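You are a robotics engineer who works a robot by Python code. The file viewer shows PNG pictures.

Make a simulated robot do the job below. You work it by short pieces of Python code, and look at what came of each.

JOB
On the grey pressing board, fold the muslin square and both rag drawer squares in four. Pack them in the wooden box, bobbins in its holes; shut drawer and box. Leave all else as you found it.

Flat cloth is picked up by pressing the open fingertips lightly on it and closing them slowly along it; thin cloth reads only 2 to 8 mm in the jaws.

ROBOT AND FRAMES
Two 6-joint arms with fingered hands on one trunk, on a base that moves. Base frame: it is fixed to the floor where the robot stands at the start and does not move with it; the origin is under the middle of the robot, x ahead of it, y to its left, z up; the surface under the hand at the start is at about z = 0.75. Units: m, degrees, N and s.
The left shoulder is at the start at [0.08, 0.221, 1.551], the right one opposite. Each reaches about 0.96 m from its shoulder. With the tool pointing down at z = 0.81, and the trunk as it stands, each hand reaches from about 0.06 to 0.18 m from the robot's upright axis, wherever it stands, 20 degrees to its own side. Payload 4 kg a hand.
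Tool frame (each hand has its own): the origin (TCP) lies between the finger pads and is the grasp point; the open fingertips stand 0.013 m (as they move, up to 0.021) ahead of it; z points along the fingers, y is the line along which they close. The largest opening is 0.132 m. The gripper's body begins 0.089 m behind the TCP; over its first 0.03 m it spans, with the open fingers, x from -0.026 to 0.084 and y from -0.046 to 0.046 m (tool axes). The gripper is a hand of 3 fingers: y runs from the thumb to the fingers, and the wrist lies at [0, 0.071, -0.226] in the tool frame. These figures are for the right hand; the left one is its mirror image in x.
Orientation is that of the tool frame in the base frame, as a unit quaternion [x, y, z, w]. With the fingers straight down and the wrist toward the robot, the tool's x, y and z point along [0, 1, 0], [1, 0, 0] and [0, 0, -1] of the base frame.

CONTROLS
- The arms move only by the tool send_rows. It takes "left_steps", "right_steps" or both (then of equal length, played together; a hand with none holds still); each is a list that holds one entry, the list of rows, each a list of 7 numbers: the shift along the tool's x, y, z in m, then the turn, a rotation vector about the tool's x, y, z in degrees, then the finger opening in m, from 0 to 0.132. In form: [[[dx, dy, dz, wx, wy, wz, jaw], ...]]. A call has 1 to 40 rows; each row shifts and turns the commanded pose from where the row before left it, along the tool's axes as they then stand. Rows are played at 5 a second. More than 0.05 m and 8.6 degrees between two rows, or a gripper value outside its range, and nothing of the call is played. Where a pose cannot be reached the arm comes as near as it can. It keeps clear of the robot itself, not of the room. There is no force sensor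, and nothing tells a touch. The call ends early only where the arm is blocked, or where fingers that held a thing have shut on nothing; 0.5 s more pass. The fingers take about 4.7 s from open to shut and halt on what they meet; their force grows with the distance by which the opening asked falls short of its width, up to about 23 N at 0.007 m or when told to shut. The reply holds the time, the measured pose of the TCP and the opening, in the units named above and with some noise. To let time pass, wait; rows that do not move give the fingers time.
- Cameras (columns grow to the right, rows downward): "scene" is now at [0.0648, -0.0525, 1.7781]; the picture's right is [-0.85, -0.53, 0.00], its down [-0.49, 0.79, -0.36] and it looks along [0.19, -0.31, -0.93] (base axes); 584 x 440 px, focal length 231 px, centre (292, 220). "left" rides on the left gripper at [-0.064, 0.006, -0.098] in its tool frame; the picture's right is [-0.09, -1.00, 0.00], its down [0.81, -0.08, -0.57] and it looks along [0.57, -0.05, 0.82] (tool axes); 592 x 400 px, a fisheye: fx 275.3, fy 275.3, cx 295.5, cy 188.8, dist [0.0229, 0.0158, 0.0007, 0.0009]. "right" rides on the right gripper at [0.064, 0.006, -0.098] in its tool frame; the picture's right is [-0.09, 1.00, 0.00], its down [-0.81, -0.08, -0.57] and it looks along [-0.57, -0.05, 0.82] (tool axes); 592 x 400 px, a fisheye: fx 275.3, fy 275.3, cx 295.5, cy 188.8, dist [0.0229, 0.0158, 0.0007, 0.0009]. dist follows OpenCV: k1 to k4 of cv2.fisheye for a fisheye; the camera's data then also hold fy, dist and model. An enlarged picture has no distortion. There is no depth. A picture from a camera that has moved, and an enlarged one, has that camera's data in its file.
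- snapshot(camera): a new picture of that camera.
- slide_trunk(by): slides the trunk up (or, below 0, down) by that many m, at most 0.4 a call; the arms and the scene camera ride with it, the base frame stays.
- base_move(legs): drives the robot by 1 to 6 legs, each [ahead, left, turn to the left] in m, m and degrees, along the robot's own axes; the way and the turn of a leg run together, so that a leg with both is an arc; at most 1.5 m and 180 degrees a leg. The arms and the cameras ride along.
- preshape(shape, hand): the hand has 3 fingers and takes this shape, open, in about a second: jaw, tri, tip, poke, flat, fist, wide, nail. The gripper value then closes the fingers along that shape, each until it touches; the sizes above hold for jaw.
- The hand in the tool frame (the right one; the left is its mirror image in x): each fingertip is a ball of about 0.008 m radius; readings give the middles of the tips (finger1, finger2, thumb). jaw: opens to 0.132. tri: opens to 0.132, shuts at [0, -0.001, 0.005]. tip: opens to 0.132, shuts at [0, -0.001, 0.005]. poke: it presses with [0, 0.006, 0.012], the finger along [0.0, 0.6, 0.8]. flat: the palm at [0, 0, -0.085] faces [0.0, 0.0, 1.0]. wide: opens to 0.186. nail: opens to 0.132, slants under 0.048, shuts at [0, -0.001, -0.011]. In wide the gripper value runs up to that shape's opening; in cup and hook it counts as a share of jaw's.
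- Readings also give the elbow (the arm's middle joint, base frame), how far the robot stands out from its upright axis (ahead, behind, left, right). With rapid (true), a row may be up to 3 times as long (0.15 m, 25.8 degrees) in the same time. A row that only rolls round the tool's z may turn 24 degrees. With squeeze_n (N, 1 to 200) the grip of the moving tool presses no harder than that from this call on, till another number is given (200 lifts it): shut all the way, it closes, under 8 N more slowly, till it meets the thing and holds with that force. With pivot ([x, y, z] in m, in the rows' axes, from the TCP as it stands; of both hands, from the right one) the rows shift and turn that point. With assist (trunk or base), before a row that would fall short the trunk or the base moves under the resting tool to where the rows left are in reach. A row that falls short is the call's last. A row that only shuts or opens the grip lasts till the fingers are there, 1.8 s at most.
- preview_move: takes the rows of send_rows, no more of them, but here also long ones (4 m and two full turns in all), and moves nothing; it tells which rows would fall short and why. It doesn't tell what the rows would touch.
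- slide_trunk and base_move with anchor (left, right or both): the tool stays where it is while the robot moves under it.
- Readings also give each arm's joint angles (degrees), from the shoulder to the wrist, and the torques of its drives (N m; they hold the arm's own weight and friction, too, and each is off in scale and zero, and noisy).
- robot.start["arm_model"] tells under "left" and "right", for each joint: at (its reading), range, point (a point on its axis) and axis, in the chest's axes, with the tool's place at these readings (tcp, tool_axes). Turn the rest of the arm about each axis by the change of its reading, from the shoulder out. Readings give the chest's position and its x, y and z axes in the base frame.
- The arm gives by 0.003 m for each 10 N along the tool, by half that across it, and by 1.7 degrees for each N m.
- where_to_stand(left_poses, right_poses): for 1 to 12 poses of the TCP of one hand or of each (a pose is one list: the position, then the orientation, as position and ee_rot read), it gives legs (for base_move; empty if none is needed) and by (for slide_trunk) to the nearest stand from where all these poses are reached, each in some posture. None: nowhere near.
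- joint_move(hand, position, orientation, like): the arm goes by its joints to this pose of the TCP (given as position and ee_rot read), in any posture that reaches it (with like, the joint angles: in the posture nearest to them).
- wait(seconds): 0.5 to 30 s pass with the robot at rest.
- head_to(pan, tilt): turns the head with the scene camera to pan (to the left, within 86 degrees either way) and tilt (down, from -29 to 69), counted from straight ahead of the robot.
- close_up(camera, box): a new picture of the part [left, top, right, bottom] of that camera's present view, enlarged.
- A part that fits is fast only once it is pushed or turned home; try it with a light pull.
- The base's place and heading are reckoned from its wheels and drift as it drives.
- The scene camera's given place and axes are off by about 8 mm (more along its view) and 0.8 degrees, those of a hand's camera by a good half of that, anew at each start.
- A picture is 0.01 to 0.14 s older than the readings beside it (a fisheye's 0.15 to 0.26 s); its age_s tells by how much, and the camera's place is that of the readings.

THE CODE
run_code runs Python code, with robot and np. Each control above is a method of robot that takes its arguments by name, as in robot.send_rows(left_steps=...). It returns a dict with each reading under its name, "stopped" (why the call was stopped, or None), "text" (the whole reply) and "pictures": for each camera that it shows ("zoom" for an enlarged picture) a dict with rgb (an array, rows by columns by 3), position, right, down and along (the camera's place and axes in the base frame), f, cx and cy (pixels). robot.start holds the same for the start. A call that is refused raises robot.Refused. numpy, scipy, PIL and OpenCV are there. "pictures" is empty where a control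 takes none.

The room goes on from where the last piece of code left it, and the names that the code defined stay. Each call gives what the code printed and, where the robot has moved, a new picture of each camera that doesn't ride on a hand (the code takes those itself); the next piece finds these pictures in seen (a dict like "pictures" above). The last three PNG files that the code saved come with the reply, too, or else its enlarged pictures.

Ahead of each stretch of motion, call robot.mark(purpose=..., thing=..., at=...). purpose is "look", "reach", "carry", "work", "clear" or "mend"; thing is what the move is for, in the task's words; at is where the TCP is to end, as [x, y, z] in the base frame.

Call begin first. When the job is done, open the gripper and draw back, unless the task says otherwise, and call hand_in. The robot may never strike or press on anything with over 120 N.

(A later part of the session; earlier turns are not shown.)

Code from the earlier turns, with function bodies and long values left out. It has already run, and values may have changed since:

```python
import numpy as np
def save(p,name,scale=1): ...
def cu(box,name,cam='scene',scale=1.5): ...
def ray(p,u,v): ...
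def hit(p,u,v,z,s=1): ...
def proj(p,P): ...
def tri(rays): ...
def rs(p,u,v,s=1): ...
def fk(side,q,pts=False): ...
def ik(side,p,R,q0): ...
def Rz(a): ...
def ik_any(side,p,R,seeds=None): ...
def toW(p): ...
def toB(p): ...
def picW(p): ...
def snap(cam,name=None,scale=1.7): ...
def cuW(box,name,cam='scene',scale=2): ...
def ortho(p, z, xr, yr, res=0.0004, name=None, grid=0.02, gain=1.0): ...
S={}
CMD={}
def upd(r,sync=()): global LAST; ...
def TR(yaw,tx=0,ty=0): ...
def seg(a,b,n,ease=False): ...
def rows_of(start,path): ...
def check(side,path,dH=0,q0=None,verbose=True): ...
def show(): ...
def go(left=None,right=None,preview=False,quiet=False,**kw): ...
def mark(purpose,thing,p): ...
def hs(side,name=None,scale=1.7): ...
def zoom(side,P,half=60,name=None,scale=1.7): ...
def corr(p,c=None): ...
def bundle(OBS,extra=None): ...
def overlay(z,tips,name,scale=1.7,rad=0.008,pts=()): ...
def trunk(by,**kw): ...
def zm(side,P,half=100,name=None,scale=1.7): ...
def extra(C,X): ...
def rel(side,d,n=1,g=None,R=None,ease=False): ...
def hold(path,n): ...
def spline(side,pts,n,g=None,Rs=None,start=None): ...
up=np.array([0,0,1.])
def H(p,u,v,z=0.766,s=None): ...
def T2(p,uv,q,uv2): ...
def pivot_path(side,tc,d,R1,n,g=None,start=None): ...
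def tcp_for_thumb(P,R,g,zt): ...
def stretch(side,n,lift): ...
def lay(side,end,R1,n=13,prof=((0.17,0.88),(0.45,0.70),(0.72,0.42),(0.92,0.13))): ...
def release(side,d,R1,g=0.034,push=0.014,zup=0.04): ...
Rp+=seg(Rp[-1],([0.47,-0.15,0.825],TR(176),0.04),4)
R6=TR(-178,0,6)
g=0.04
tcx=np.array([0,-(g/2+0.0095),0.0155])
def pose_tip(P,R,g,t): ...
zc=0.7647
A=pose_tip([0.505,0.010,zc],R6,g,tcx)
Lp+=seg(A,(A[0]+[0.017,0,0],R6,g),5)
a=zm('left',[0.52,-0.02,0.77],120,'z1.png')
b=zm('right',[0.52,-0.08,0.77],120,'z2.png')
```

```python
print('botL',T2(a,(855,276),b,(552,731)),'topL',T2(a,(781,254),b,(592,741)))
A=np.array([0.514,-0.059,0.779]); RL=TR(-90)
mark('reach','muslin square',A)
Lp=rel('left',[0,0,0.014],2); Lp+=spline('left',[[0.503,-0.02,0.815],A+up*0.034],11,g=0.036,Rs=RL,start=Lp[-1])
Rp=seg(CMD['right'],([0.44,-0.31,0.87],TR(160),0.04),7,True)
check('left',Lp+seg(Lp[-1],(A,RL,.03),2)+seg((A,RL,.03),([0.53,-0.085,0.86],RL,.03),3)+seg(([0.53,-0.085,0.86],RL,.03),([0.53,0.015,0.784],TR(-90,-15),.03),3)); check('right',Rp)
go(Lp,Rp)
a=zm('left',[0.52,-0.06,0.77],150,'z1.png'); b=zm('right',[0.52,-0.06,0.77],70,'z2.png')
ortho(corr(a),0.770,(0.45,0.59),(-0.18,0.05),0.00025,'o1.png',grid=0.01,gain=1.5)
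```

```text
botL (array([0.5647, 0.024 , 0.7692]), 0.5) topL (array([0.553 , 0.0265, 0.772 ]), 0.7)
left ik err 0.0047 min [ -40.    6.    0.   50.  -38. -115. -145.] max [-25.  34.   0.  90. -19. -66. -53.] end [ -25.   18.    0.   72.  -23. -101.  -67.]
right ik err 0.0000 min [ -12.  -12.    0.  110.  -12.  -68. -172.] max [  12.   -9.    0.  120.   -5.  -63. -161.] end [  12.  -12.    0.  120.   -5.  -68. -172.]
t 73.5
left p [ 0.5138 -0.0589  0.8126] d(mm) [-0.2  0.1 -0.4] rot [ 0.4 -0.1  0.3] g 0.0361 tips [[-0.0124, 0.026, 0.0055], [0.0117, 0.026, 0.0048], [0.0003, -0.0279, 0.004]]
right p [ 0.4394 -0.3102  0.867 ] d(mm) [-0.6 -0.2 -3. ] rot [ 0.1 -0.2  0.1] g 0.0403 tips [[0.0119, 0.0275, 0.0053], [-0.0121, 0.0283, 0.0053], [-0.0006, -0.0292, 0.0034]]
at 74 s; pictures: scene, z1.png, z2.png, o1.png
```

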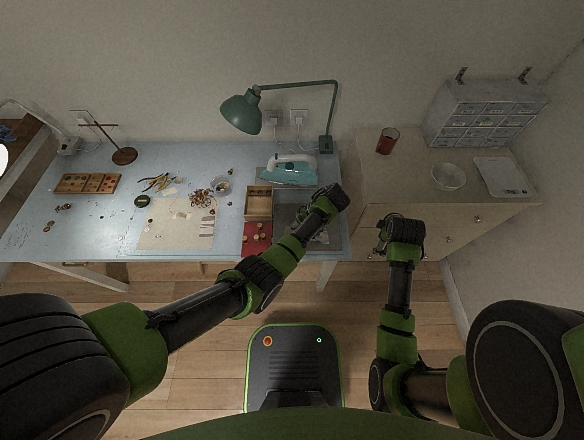

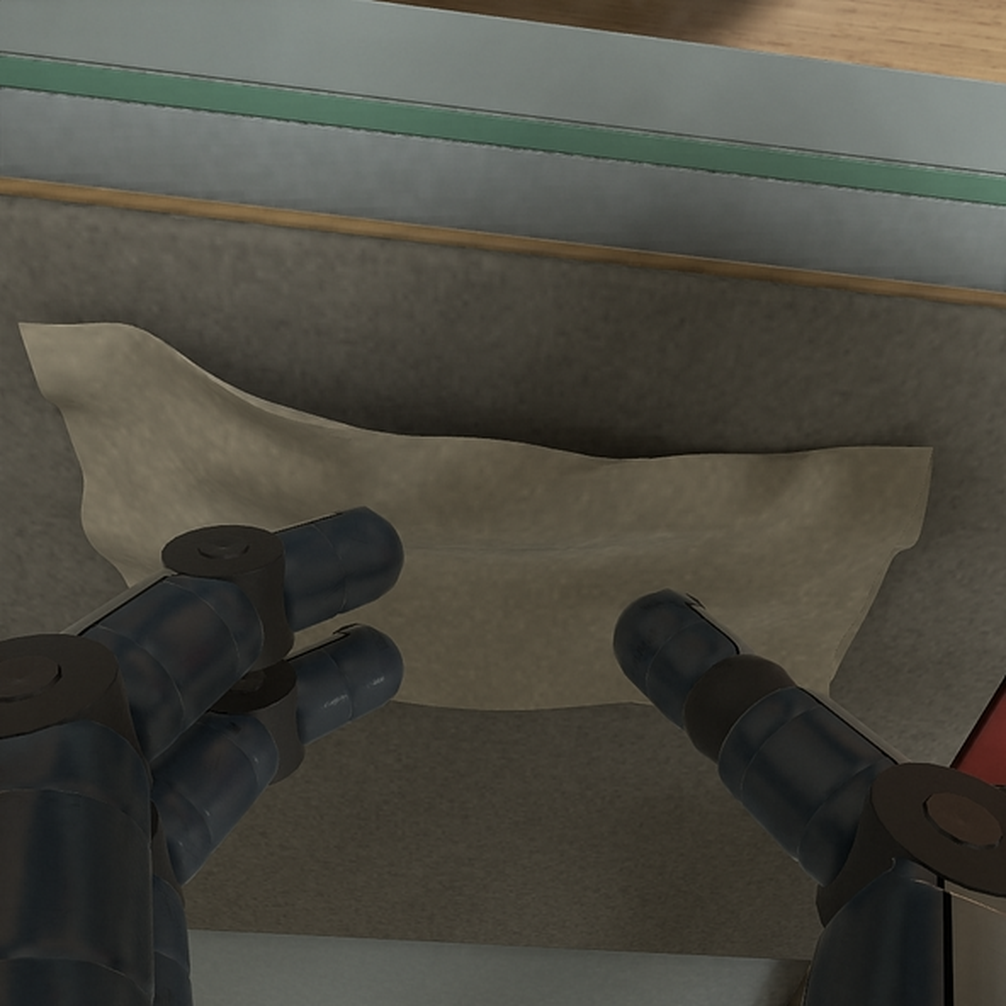

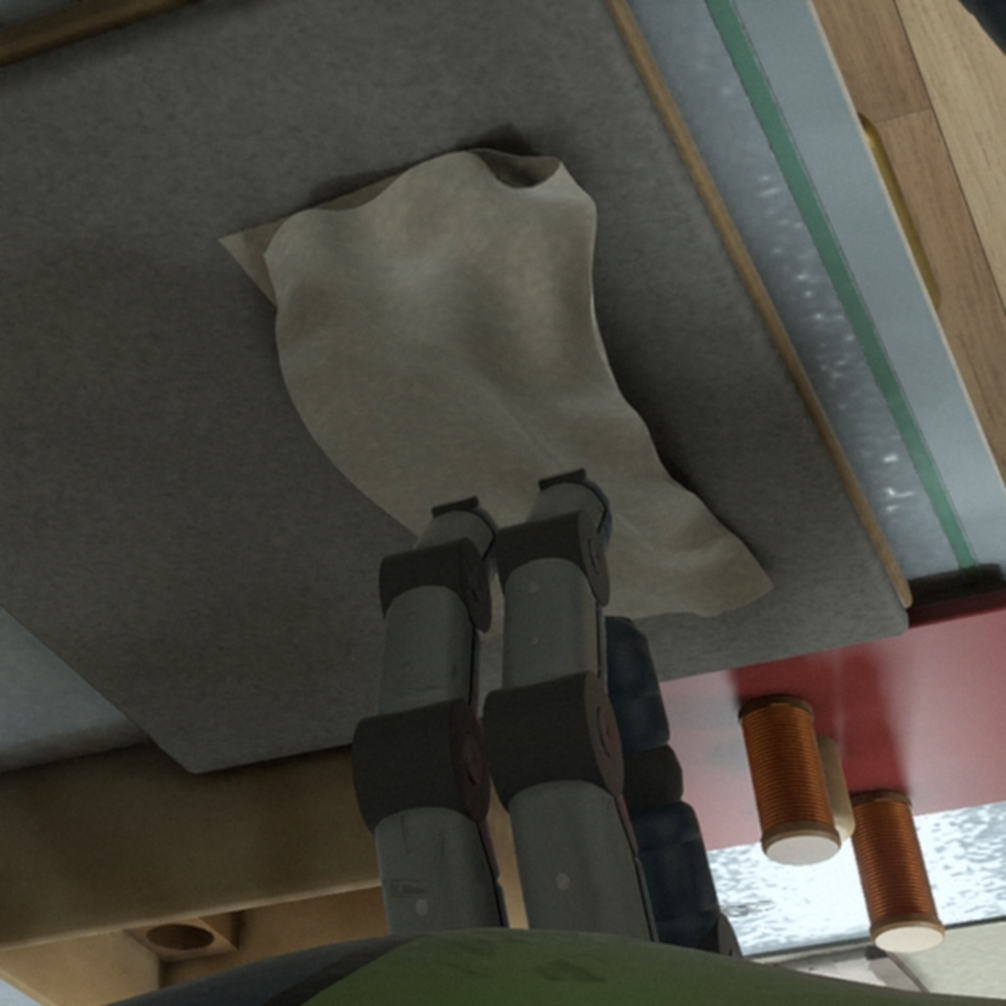

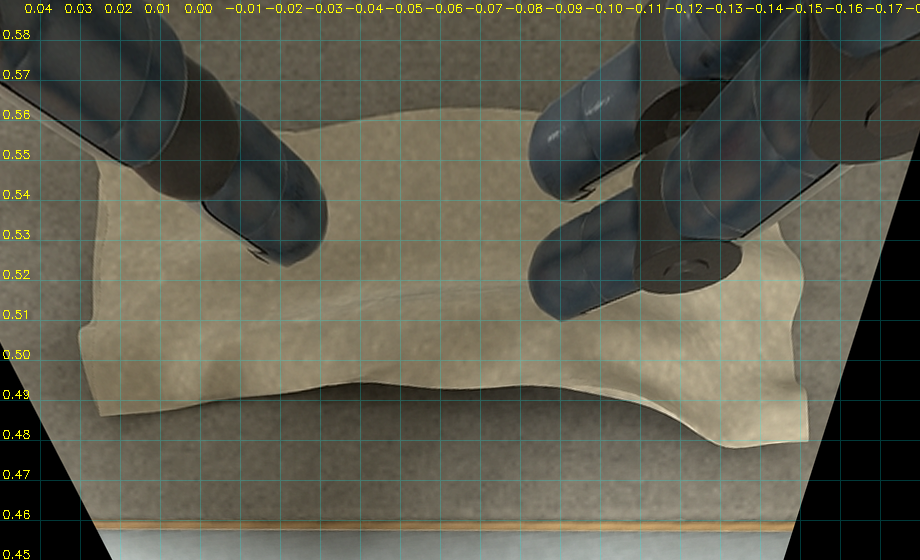

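```python
CMD['right'][0]=S['right']['p'].copy()
A=np.array([0.514,-0.0595,0.779])
mark('work','muslin square',[0.555,-0.085,0.857])
Lp=seg(CMD['left'],(A,RL,0.036),6,True)
t1=seg((A,RL,0),([0.555,-0.085,0.857],RL,0),6); t2=seg(t1[-1],([0.555,0.015,0.784],TR(-90,-15),0),6); check('left',Lp+t1+t2)
go(hold(Lp,1))
go(hold(rel('left',[0,0,-0.001],9,g=0.0),2))
a=zm('left',[0.52,-0.06,0.77],130,'z1.png'); b=zm('right',[0.52,-0.06,0.78],60,'z2.png')
```

```text
left ik err 0.0000 min [ -39.   22.    0.   50.  -33. -112.  -67.] max [-24.  38.   0.  66. -23. -98. -53.] end [-24.  22.   0.  66. -23. -98. -67.]
t 75.1
left p [ 0.5145 -0.0601  0.7812] d(mm) [ 0.5 -0.6  2.2] rot [ 0.1 -0.1  0.3] g 0.0364 tips [[-0.0126, 0.0264, 0.0056], [0.0117, 0.026, 0.0048], [0.0003, -0.0279, 0.004]]
right p [ 0.4389 -0.3101  0.8672] d(mm) [-0.4  0.1  0.2] rot [ 0.1 -0.2  0.1] g 0.0403 tips [[0.0119, 0.0275, 0.0053], [-0.0121, 0.0283, 0.0053], [-0.0006, -0.0292, 0.0034]]
t 78.1
left p [ 0.5146 -0.0598  0.7785] d(mm) [ 0.6 -0.3  0.5] rot [0.2 0.  0.3] g 0.0076 tips [[-0.012, 0.0068, 0.003], [0.0118, 0.0064, 0.0026], [0.0003, -0.0043, 0.0001]]
right p [ 0.4394 -0.3103  0.8669] d(mm) [ 0.  -0.1 -0.1] rot [ 0.1 -0.2  0.1] g 0.0403 tips [[0.0119, 0.0275, 0.0053], [-0.0121, 0.0283, 0.0053], [-0.0006, -0.0292, 0.0034]]
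at 78 s; pictures: scene, z1.png, z2.png
```

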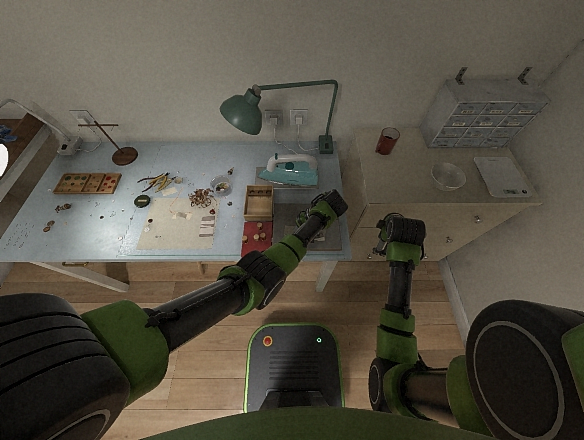

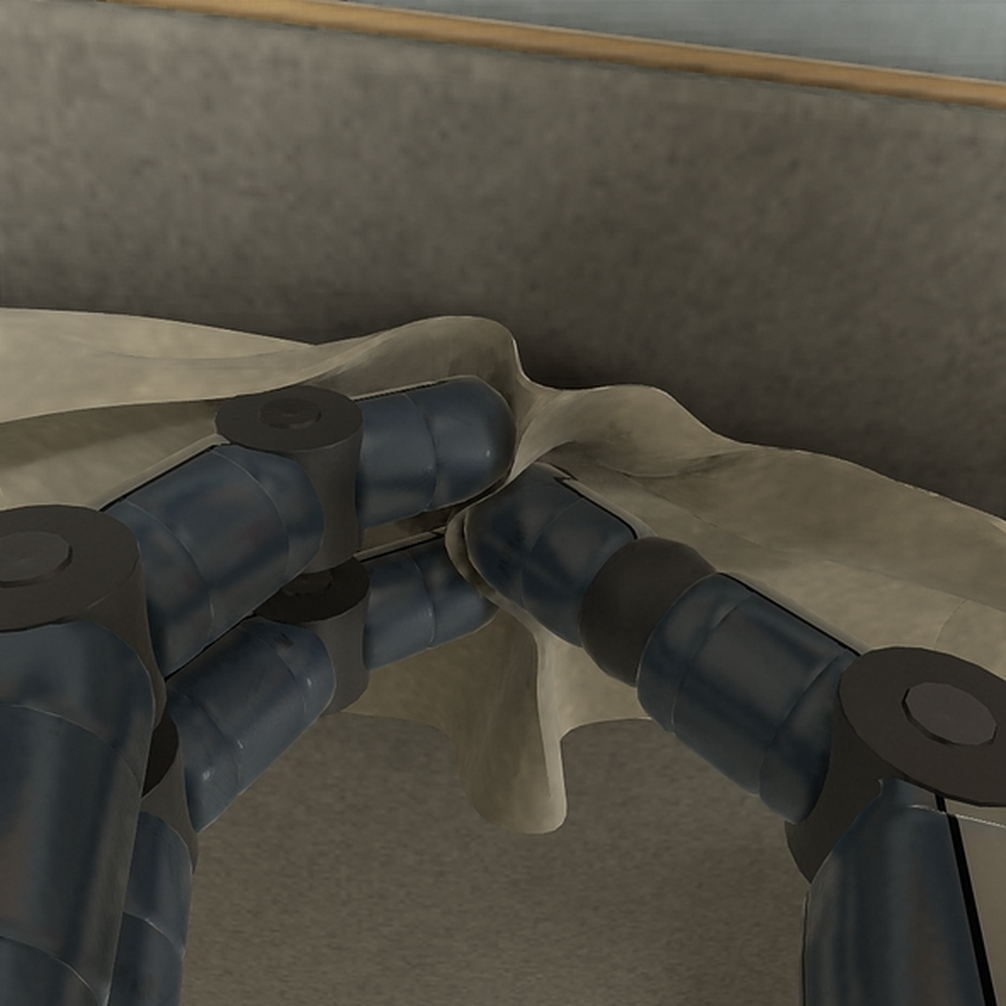

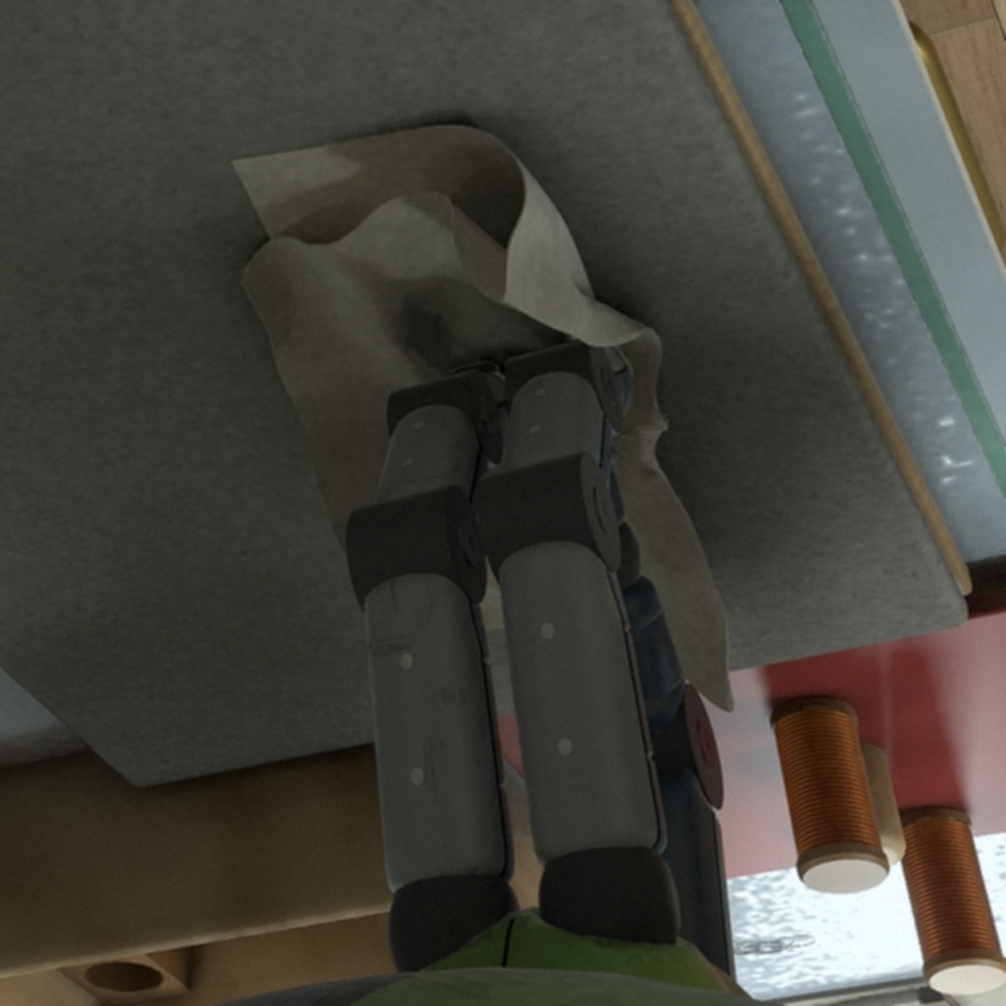

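```python
print('botR',H(b,232,161),'topR',H(b,243,282,0.773))
a2=snap('left','z1.png'); a2['cam']='left'
z=zm('left',[0.51,-0.06,0.775],45,'z2.png')
c=zoom('scene',[0.53,-0.05,0.76],26,'z3.png',2)
```

```text
botR [ 0.5417 -0.1416  0.766 ] topR [ 0.5508 -0.1184  0.773 ]
at 78 s; pictures: z1.png, z2.png, z3.png
```

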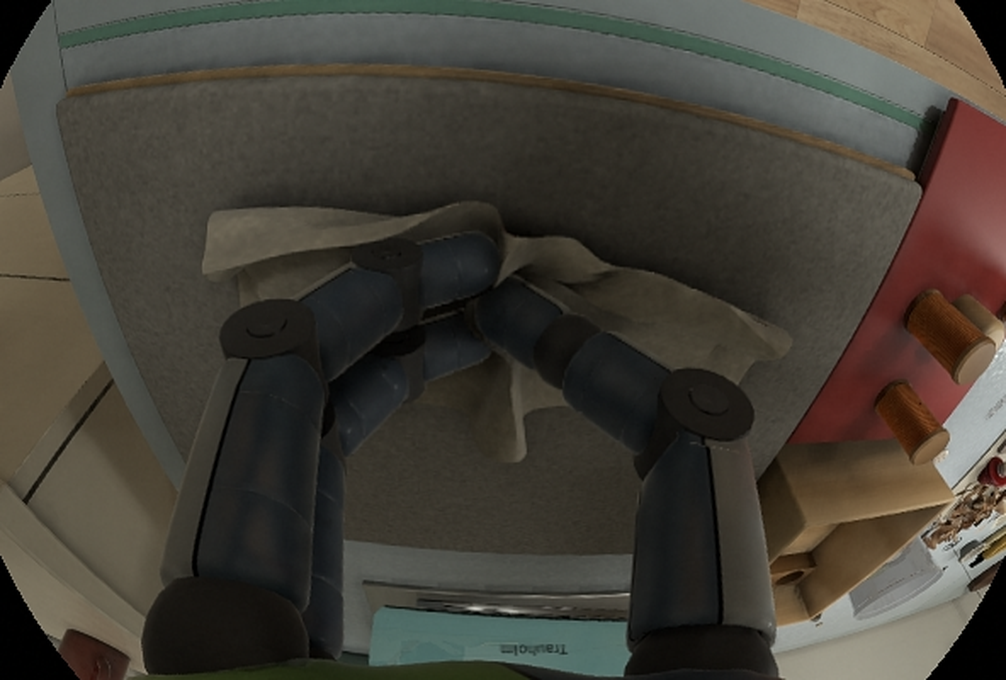

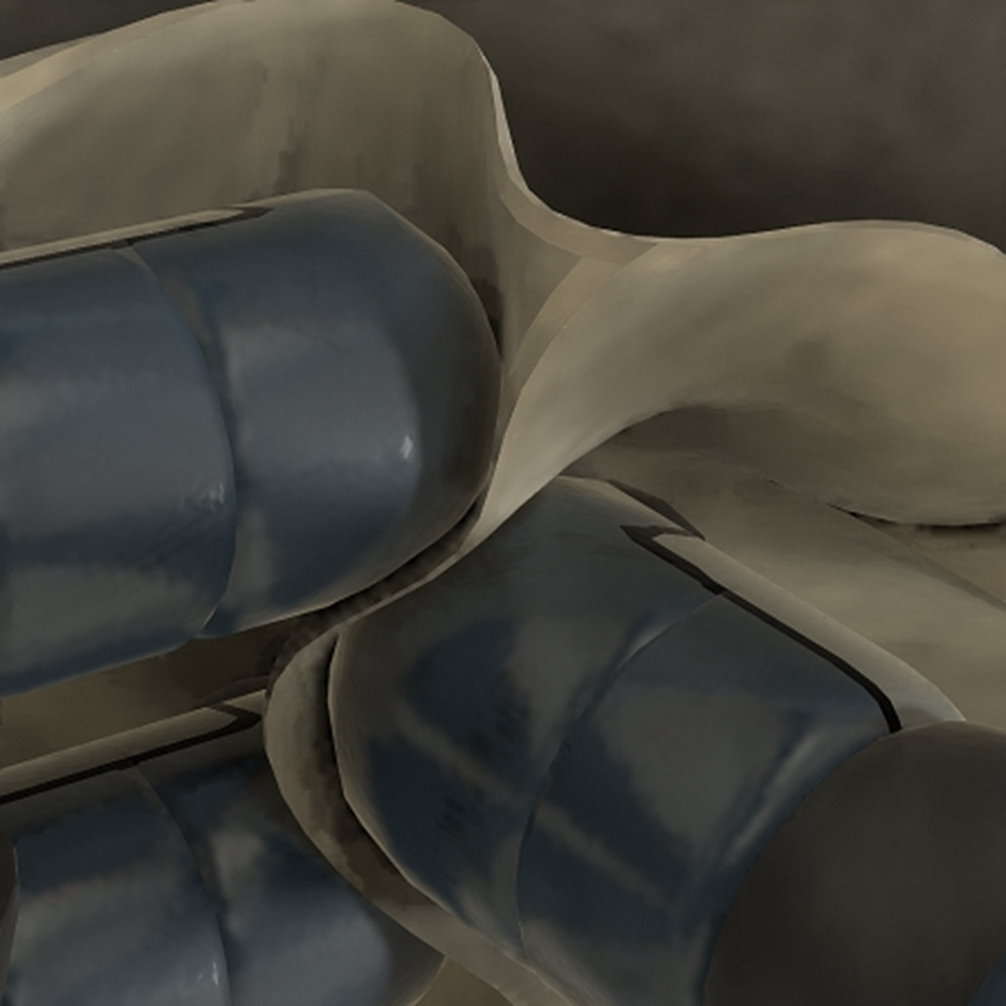

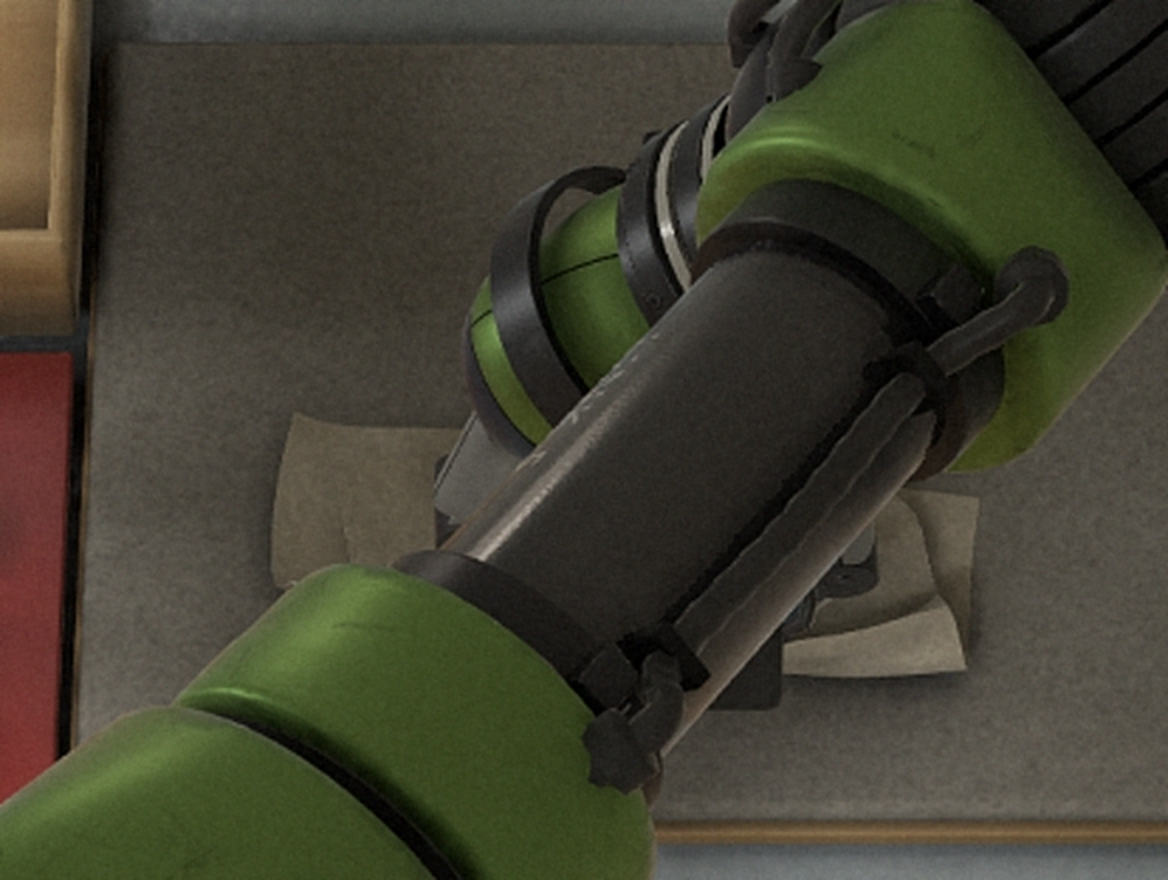

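```python
mark('mend','muslin square',[0.514,-0.06,0.82])
Lp=rel('left',[0,0,0.0012],9,g=0.040)
Lp+=seg(Lp[-1],(Lp[-1][0]+up*0.003,RL,0.044),1); Lp+=seg(Lp[-1],([0.514,-0.0595,0.825],RL,0.048),3)
go(Lp)
a=zm('left',[0.52,-0.06,0.77],150,'z1.png'); b=zm('right',[0.52,-0.06,0.77],70,'z2.png')
ortho(corr(a),0.770,(0.45,0.59),(-0.18,0.05),0.00025,'o1.png',grid=0.01,gain=1.5)
```

```text
t 81.8
left p [ 0.514  -0.0595  0.8238] d(mm) [ 0.   0.  -1.2] rot [ 0.2 -0.1  0.1] g 0.0476 tips [[-0.0117, 0.0309, 0.0055], [0.0123, 0.0307, 0.0054], [-0.0003, -0.032, 0.0045]]
right p [ 0.4395 -0.3103  0.867 ] d(mm) [ 0.1 -0.1  0. ] rot [ 0.1 -0.2  0.1] g 0.0403 tips [[0.0119, 0.0275, 0.0053], [-0.0121, 0.0283, 0.0053], [-0.0006, -0.0292, 0.0034]]
at 82 s; pictures: scene, z1.png, z2.png, o1.png
```

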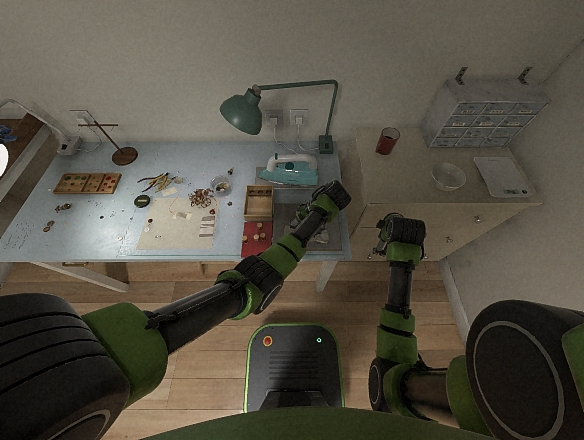

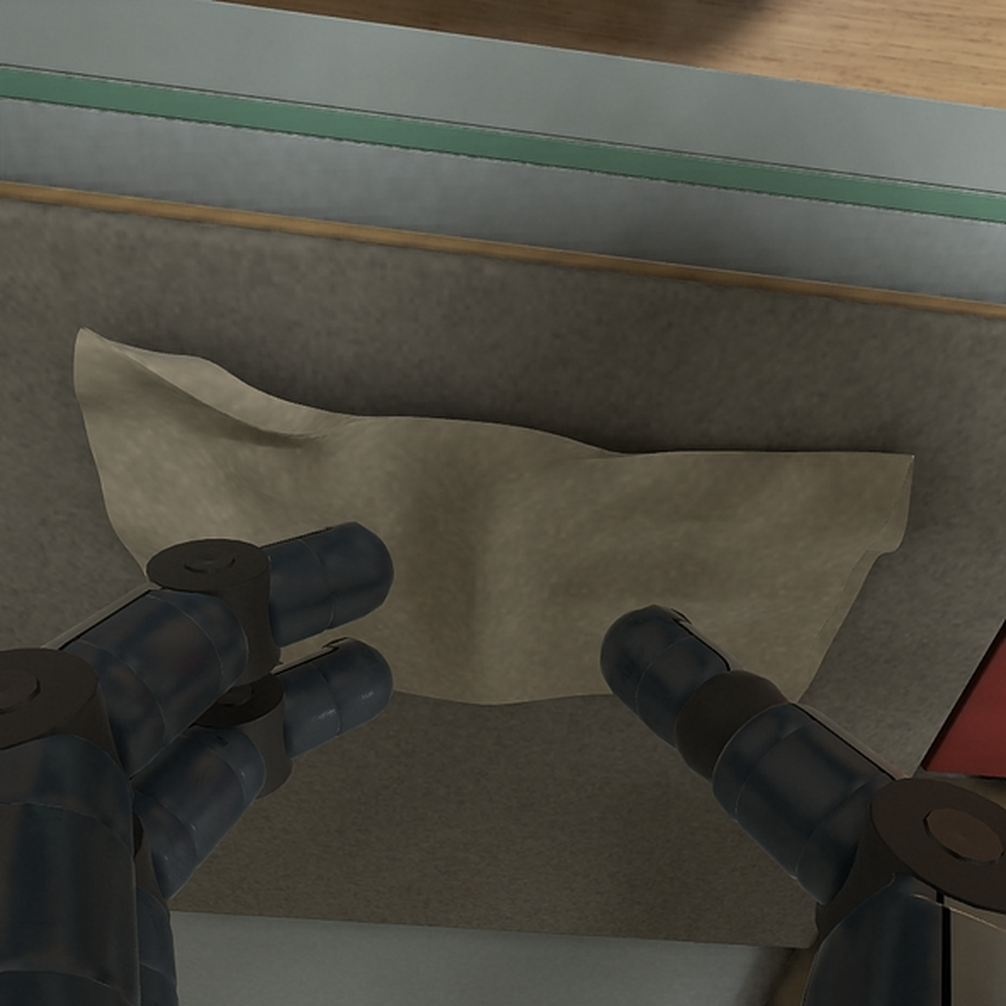

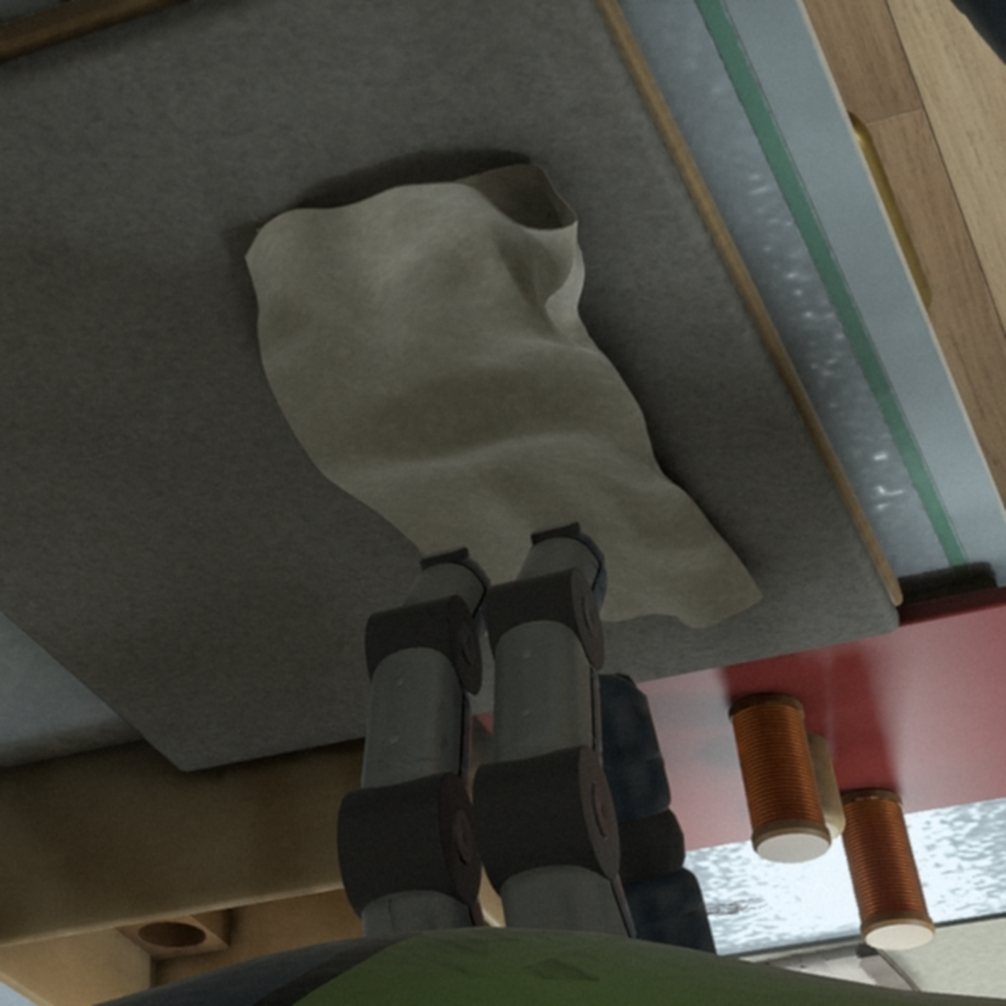

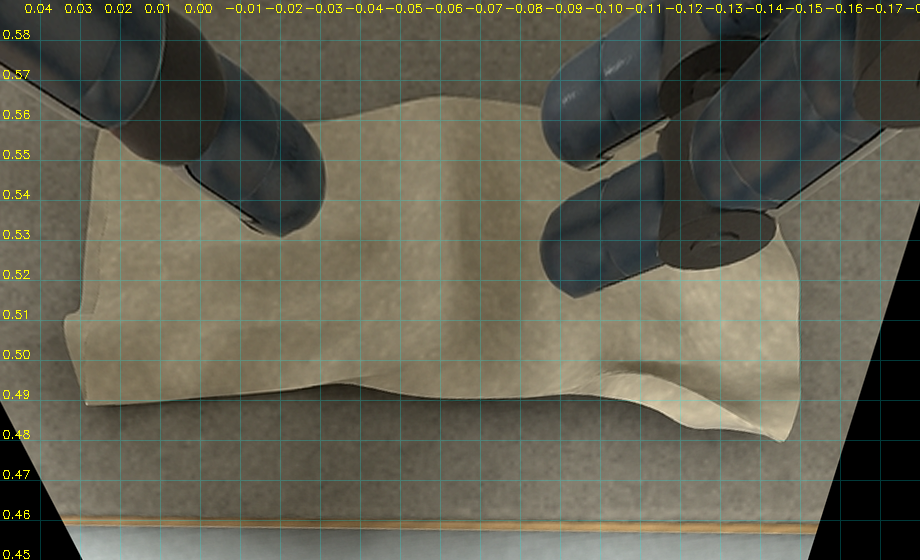

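```python
for dH in (-0.03,-0.05):
    print('dH',dH)
    for P,R in (([0.514,-0.06,0.824],TR(-90)),([0.52,-0.138,0.778],TR(-90)),([0.52,-0.06,0.845],TR(-90)),([0.52,0.012,0.787],TR(-90,-15)),([0.52,-0.045,0.778],TR(-90)),([0.57,0.0,0.89],TR(-90)),([0.66,0.12,0.89],TR(-90)),([0.66,0.165,0.81],TR(-90))):
        check('left',[(P,R,0)],dH=dH)
z=zm('right',[0.52,-0.145,0.77],26,'z1.png'); z2=zm('left',[0.52,-0.145,0.77],55,'z2.png')
```

```text
dH -0.03
left ik err 0.0121 min [ -39.   28.    0.   67.  -34. -115.  -62.] max [ -39.   28.    0.   67.  -34. -115.  -62.] end [ -39.   28.    0.   67.  -34. -115.  -62.]
left ik err 0.0000 min [ -44.   45.    0.   30.  -28. -103.  -45.] max [ -44.   45.    0.   30.  -28. -103.  -45.] end [ -44.   45.    0.   30.  -28. -103.  -45.]
left ik err 0.0214 min [ -38.   28.    0.   69.  -35. -115.  -65.] max [ -38.   28.    0.   69.  -35. -115.  -65.] end [ -38.   28.    0.   69.  -35. -115.  -65.]
left ik err 0.0000 min [ -26.   17.    0.   80.  -23. -107.  -69.] max [ -26.   17.    0.   80.  -23. -107.  -69.] end [ -26.   17.    0.   80.  -23. -107.  -69.]
left ik err 0.0000 min [ -37.   28.    0.   59.  -33. -111.  -58.] max [ -37.   28.    0.   59.  -33. -111.  -58.] end [ -37.   28.    0.   59.  -33. -111.  -58.]
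left ik err 0.0223 min [ -30.   29.    0.   74.  -40. -115.  -76.] max [ -30.   29.    0.   74.  -40. -115.  -76.] end [ -30.   29.    0.   74.  -40. -115.  -76.]
left ik err 0.0000 min [ -16.   37.    0.   62.  -40. -108.  -84.] max [ -16.   37.    0.   62.  -40. -108.  -84.] end [ -16.   37.    0.   62.  -40. -108.  -84.]
left ik err 0.0000 min [-12.  36.   0.  52. -39. -96. -79.] max [-12.  36.   0.  52. -39. -96. -79.] end [-12.  36.   0.  52. -39. -96. -79.]
dH -0.05
left ik err 0.0234 min [ -38.   27.    0.   71.  -35. -115.  -64.] max [ -38.   27.    0.   71.  -35. -115.  -64.] end [ -38.   27.    0.   71.  -35. -115.  -64.]
left ik err 0.0000 min [ -44.   42.    0.   38.  -29. -108.  -48.] max [ -44.   42.    0.   38.  -29. -108.  -48.] end [ -44.   42.    0.   38.  -29. -108.  -48.]
left ik err 0.0321 min [ -38.   27.    0.   73.  -36. -115.  -67.] max [ -38.   27.    0.   73.  -36. -115.  -67.] end [ -38.   27.    0.   73.  -36. -115.  -67.]
left ik err 0.0000 min [ -26.   17.    0.   83.  -24. -110.  -70.] max [ -26.   17.    0.   83.  -24. -110.  -70.] end [ -26.   17.    0.   83.  -24. -110.  -70.]
left ik err 0.0000 min [ -37.   27.    0.   63.  -34. -114.  -60.] max [ -37.   27.    0.   63.  -34. -114.  -60.] end [ -37.   27.    0.   63.  -34. -114.  -60.]
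left ik err 0.0318 min [ -30.   29.    0.   78.  -41. -115.  -79.] max [ -30.   29.    0.   78.  -41. -115.  -79.] end [ -30.   29.    0.   78.  -41. -115.  -79.]
left ik err 0.0000 min [ -16.   38.    0.   65.  -41. -110.  -86.] max [ -16.   38.    0.   65.  -41. -110.  -86.] end [ -16.   38.    0.   65.  -41. -110.  -86.]
left ik err 0.0000 min [-12.  35.   0.  56. -39. -99. -81.] max [-12.  35.   0.  56. -39. -99. -81.] end [-12.  35.   0.  56. -39. -99. -81.]
at 82 s; pictures: z1.png, z2.png
```

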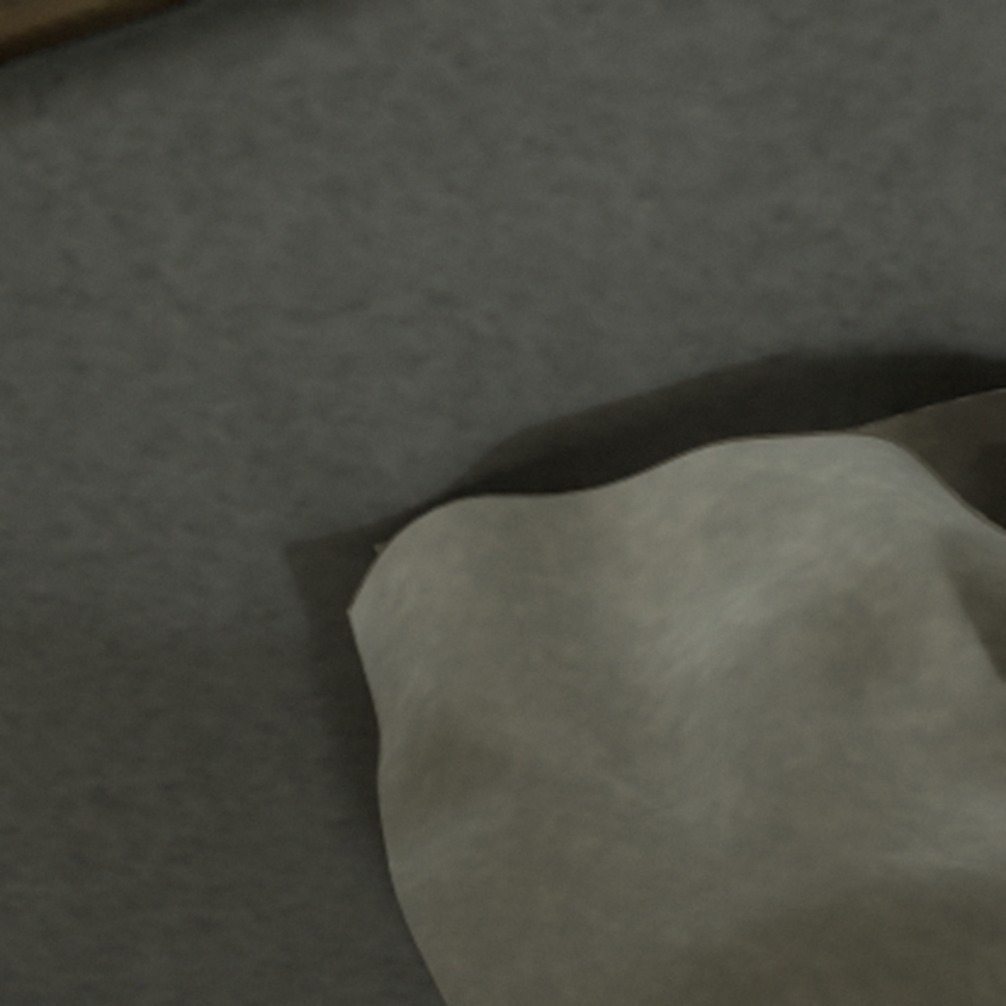

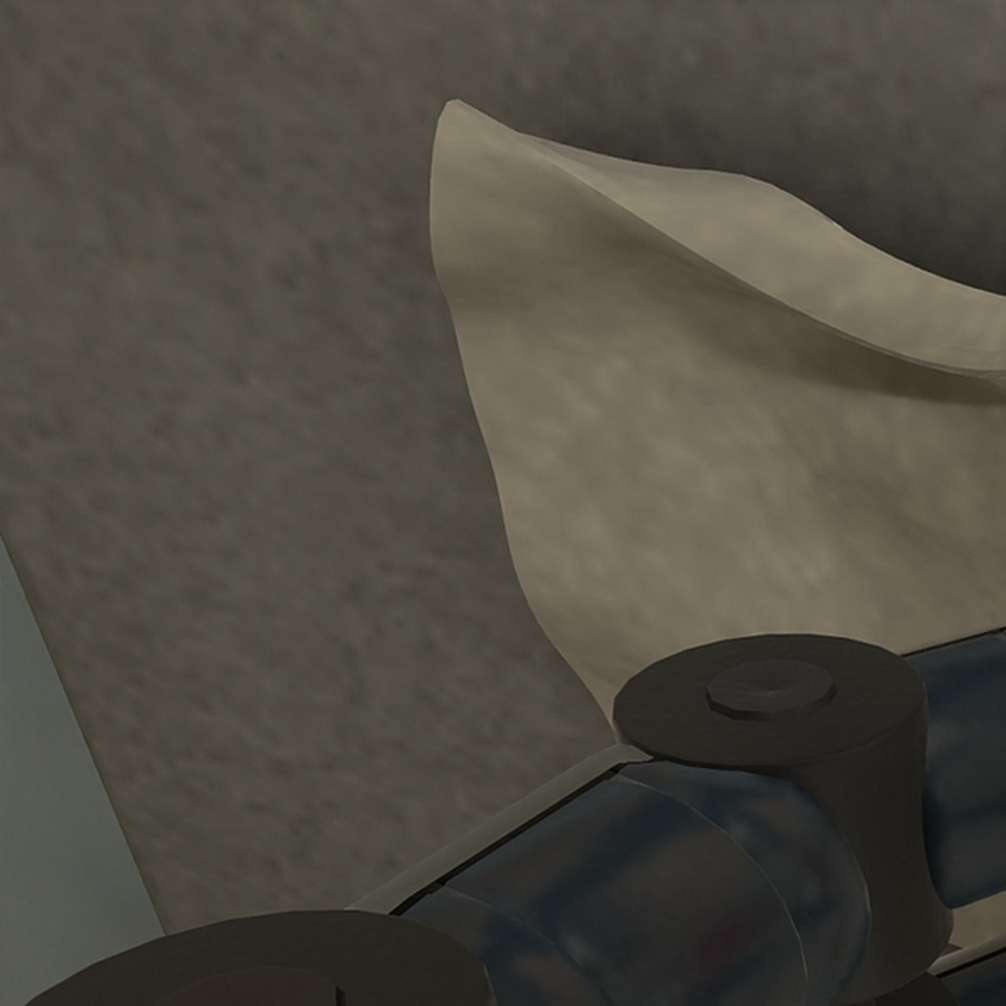

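```python
print('spine end',T2(z2,(453,100),b,(577,225)))
A=np.array([0.520,-0.135,0.803])
Lp=seg(CMD['left'],(A,RL,0.024),6,True)
e,_=check('left',Lp+seg(Lp[-1],([0.52,-0.137,0.778],RL,.02),2))
if e<1e-3:
    mark('reach','muslin square',[0.52,-0.135,0.779]); go(Lp)
    a=zm('left',[0.52,-0.135,0.77],80,'z1.png'); b=zm('right',[0.52,-0.135,0.775],42,'z2.png')
```

```text
spine end (array([ 0.4773, -0.1386,  0.7829]), 0.4)
left ik err 0.0045 min [ -44.   30.    0.   12.  -33. -113.  -57.] max [-40.  51.   0.  59. -27. -92. -40.] end [-44.  51.   0.  12. -27. -92. -40.]
at 82 s; pictures: none, as the robot has not moved
```

```python
mark('reach','muslin square',[0.52,-0.135,0.779])
pre=seg((CMD['left'][0]-up*0.02,RL,.04),(A,RL,0.024),6)+seg((A,RL,.02),([0.52,-0.137,0.778],RL,.02),2)+seg(([0.52,-0.137,0.778],RL,0),([0.53,-0.06,0.845],TR(-90,0,-10),0),5)+seg(([0.53,-0.06,0.845],TR(-90,0,-10),0),([0.53,0.012,0.787],TR(-90,-15),0),5)
e,_=check('left',pre,dH=-0.02)
if e<1e-3:
    trunk(-0.02)
    go(seg(CMD['left'],(A,RL,0.024),6,True))
    a=zm('left',[0.52,-0.135,0.77],80,'z1.png'); b=zm('right',[0.52,-0.135,0.775],42,'z2.png')
```

```text
left ik err 0.0000 min [ -44.   18.    0.   24.  -39. -115.  -68.] max [ -26.   47.    0.   77.  -23. -100.  -43.] end [ -26.   18.    0.   76.  -23. -104.  -68.]
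None chest [ 0.006  -0.0052  1.3802]
left p [ 0.515  -0.0593  0.8045] d(mm) [ 1.   0.2 -0.5] rot [ 0.2 -0.1  0.1] g 0.0479 tips [[-0.0117, 0.0322, 0.005], [0.0126, 0.0314, 0.0049], [-0.0007, -0.0324, 0.0043]]
right p [ 0.4395 -0.31    0.8473] d(mm) [0.2 0.2 0.3] rot [ 0.1 -0.2  0.1] g 0.0403 tips [[0.0119, 0.0275, 0.0053], [-0.0121, 0.0283, 0.0053], [-0.0006, -0.0292, 0.0034]]
t 84.4
left p [ 0.5202 -0.1352  0.8023] d(mm) [ 0.2 -0.2 -0.7] rot [ 0.2 -0.1  0.3] g 0.0241 tips [[-0.0121, 0.0192, 0.0052], [0.0114, 0.0201, 0.0056], [0.0006, -0.0205, 0.0042]]
right p [ 0.4393 -0.3099  0.8468] d(mm) [-0.1  0.4 -0.2] rot [ 0.2 -0.   0.1] g 0.0403 tips [[0.0119, 0.0275, 0.0053], [-0.0121, 0.0283, 0.0053], [-0.0006, -0.0292, 0.0034]]
at 84 s; pictures: scene, z1.png, z2.png
```

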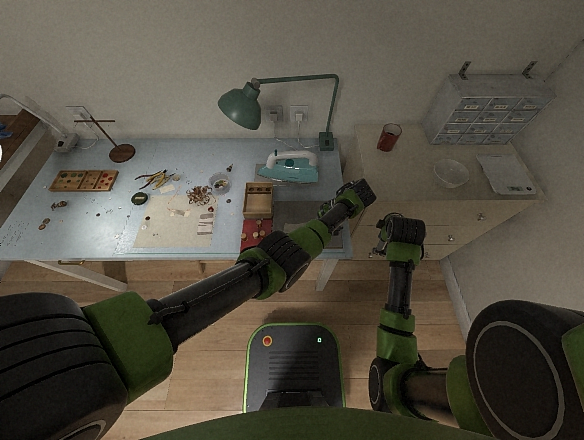

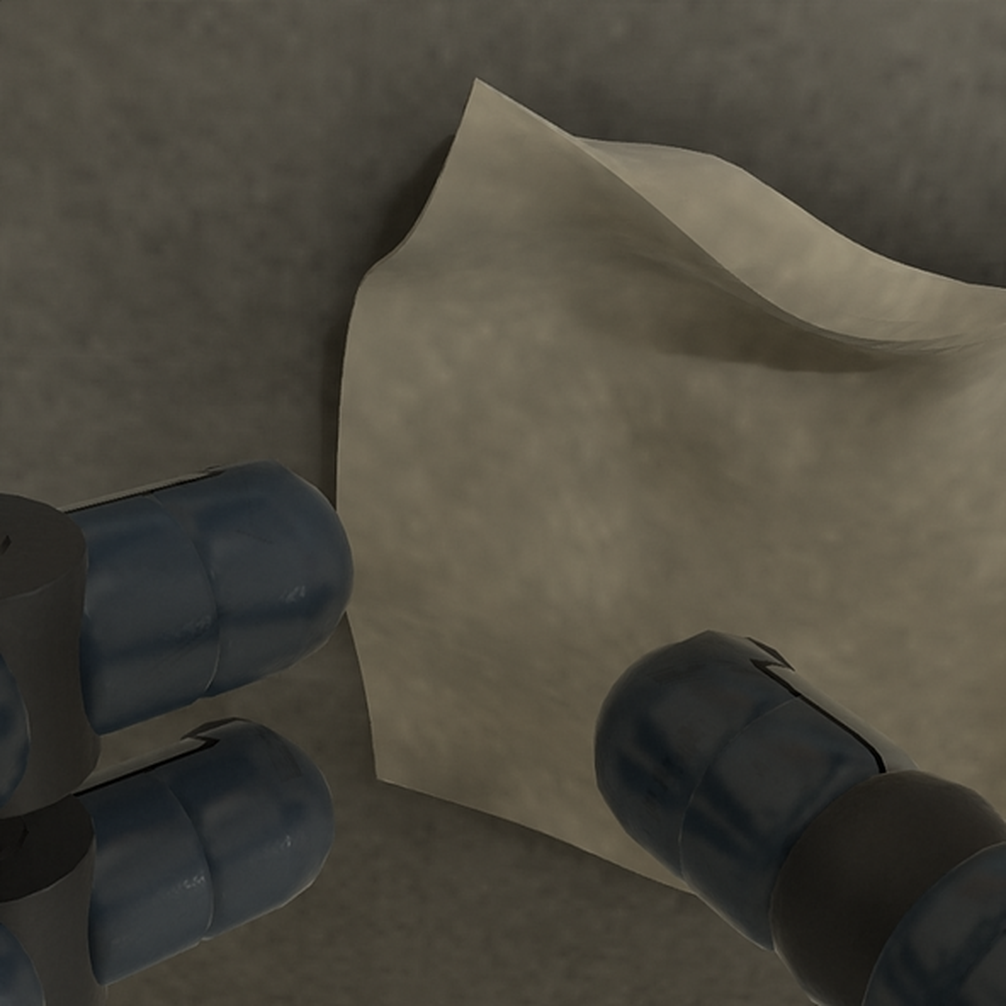

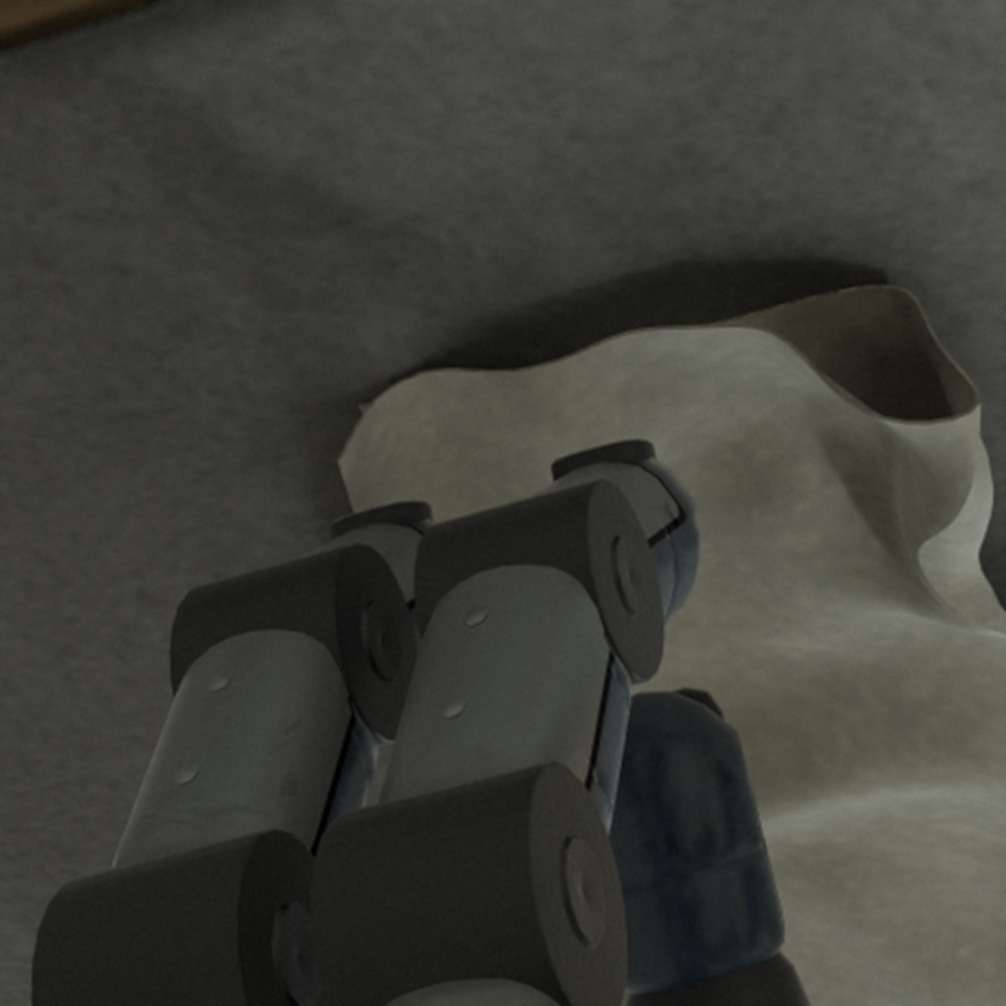

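```python
def curve_tri(p,c1,q,c2):
    from scipy.interpolate import interp1d
    c2=np.array(c2,float); t=np.linspace(0,len(c2)-1,200); cc=interp1d(range(len(c2)),c2,axis=0)(t)
    for uv in c1:
        best=min((T2(p,uv,q,tuple(w))+(tuple(w.round()),) for w in cc),key=lambda r:r[1]); print(uv,best[0],best[1],best[2])
curve_tri(a,[(476,78),(440,175),(405,240),(362,280),(342,380),(336,480),(347,612),(366,680),(377,778)],b,[(978,403),(955,418),(890,418),(840,390),(770,335),(720,326),(640,329),(570,355),(510,370),(440,369),(380,395),(338,460)])
for z_ in (0.765,0.768,0.772): print(z_,'bot corner',H(b,360,405,z_),'bot edge',H(b,735,320,z_),H(b,880,285,z_))
```

```text
(476, 78) [ 0.4771 -0.1394  0.7826] 0.5 (np.float64(978.0), np.float64(403.0))
(440, 175) [ 0.483  -0.1414  0.784 ] 0.0 (np.float64(919.0), np.float64(418.0))
(405, 240) [ 0.4884 -0.1437  0.7817] 0.0 (np.float64(855.0), np.float64(398.0))
(362, 280) [ 0.4932 -0.1471  0.7772] 0.0 (np.float64(791.0), np.float64(351.0))
(342, 380) [ 0.5033 -0.1487  0.7724] 0.0 (np.float64(687.0), np.float64(327.0))
(336, 480) [ 0.5127 -0.149   0.7717] 0.1 (np.float64(600.0), np.float64(344.0))
(347, 612) [ 0.5272 -0.1477  0.7694] 0.0 (np.float64(474.0), np.float64(369.0))
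(366, 680) [ 0.5358 -0.1457  0.7672] 0.1 (np.float64(410.0), np.float64(382.0))
(377, 778) [ 0.5442 -0.1439  0.772 ] 0.1 (np.float64(343.0), np.float64(453.0))
0.765 bot corner [ 0.5437 -0.1418  0.765 ] bot edge [ 0.5021 -0.1384  0.765 ] [ 0.4865 -0.1374  0.765 ]
0.768 bot corner [ 0.5416 -0.1455  0.768 ] bot edge [ 0.5007 -0.1421  0.768 ] [ 0.4854 -0.1412  0.768 ]
0.772 bot corner [ 0.5387 -0.1505  0.772 ] bot edge [ 0.4988 -0.1472  0.772 ] [ 0.4838 -0.1463  0.772 ]
at 84 s; pictures: none, as the robot has not moved
```

```python
A=np.array([0.519,-0.134,0.7792])
mark('work','muslin square',A+[0,0.014,0])
go(hold(seg(CMD['left'],(A,RL,0.024),4,True),1))
go(hold(rel('left',[0,0.014,-0.0012],7,g=0.0),2))
a=zm('left',[0.52,-0.12,0.772],90,'z1.png'); b=zm('right',[0.52,-0.12,0.775],42,'z2.png')
```

```text
t 85.5
left p [ 0.5201 -0.1343  0.7805] d(mm) [ 1.1 -0.3  1.3] rot [ 0.4 -0.1  0.3] g 0.0238 tips [[-0.0121, 0.0192, 0.0052], [0.0114, 0.0201, 0.0056], [0.0006, -0.0205, 0.0042]]
right p [ 0.4392 -0.31    0.847 ] d(mm) [-0.1  0.3  0. ] rot [ 0.2 -0.   0.1] g 0.0403 tips [[0.0119, 0.0275, 0.0053], [-0.0121, 0.0283, 0.0053], [-0.0006, -0.0292, 0.0034]]
t 87.5
left p [ 0.5195 -0.1203  0.7776] d(mm) [ 0.5 -0.3 -0.4] rot [ 0.1 -0.1  0.1] g 0.0078 tips [[-0.012, 0.0069, 0.0027], [0.0114, 0.0062, 0.0028], [-0.0001, -0.0035, -0.0013]]
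right p [ 0.4391 -0.31    0.8468] d(mm) [-0.2  0.3 -0.2] rot [ 0.2 -0.   0.1] g 0.0403 tips [[0.0119, 0.0275, 0.0053], [-0.0121, 0.0283, 0.0053], [-0.0006, -0.0292, 0.0034]]
at 87 s; pictures: scene, z1.png, z2.png
```

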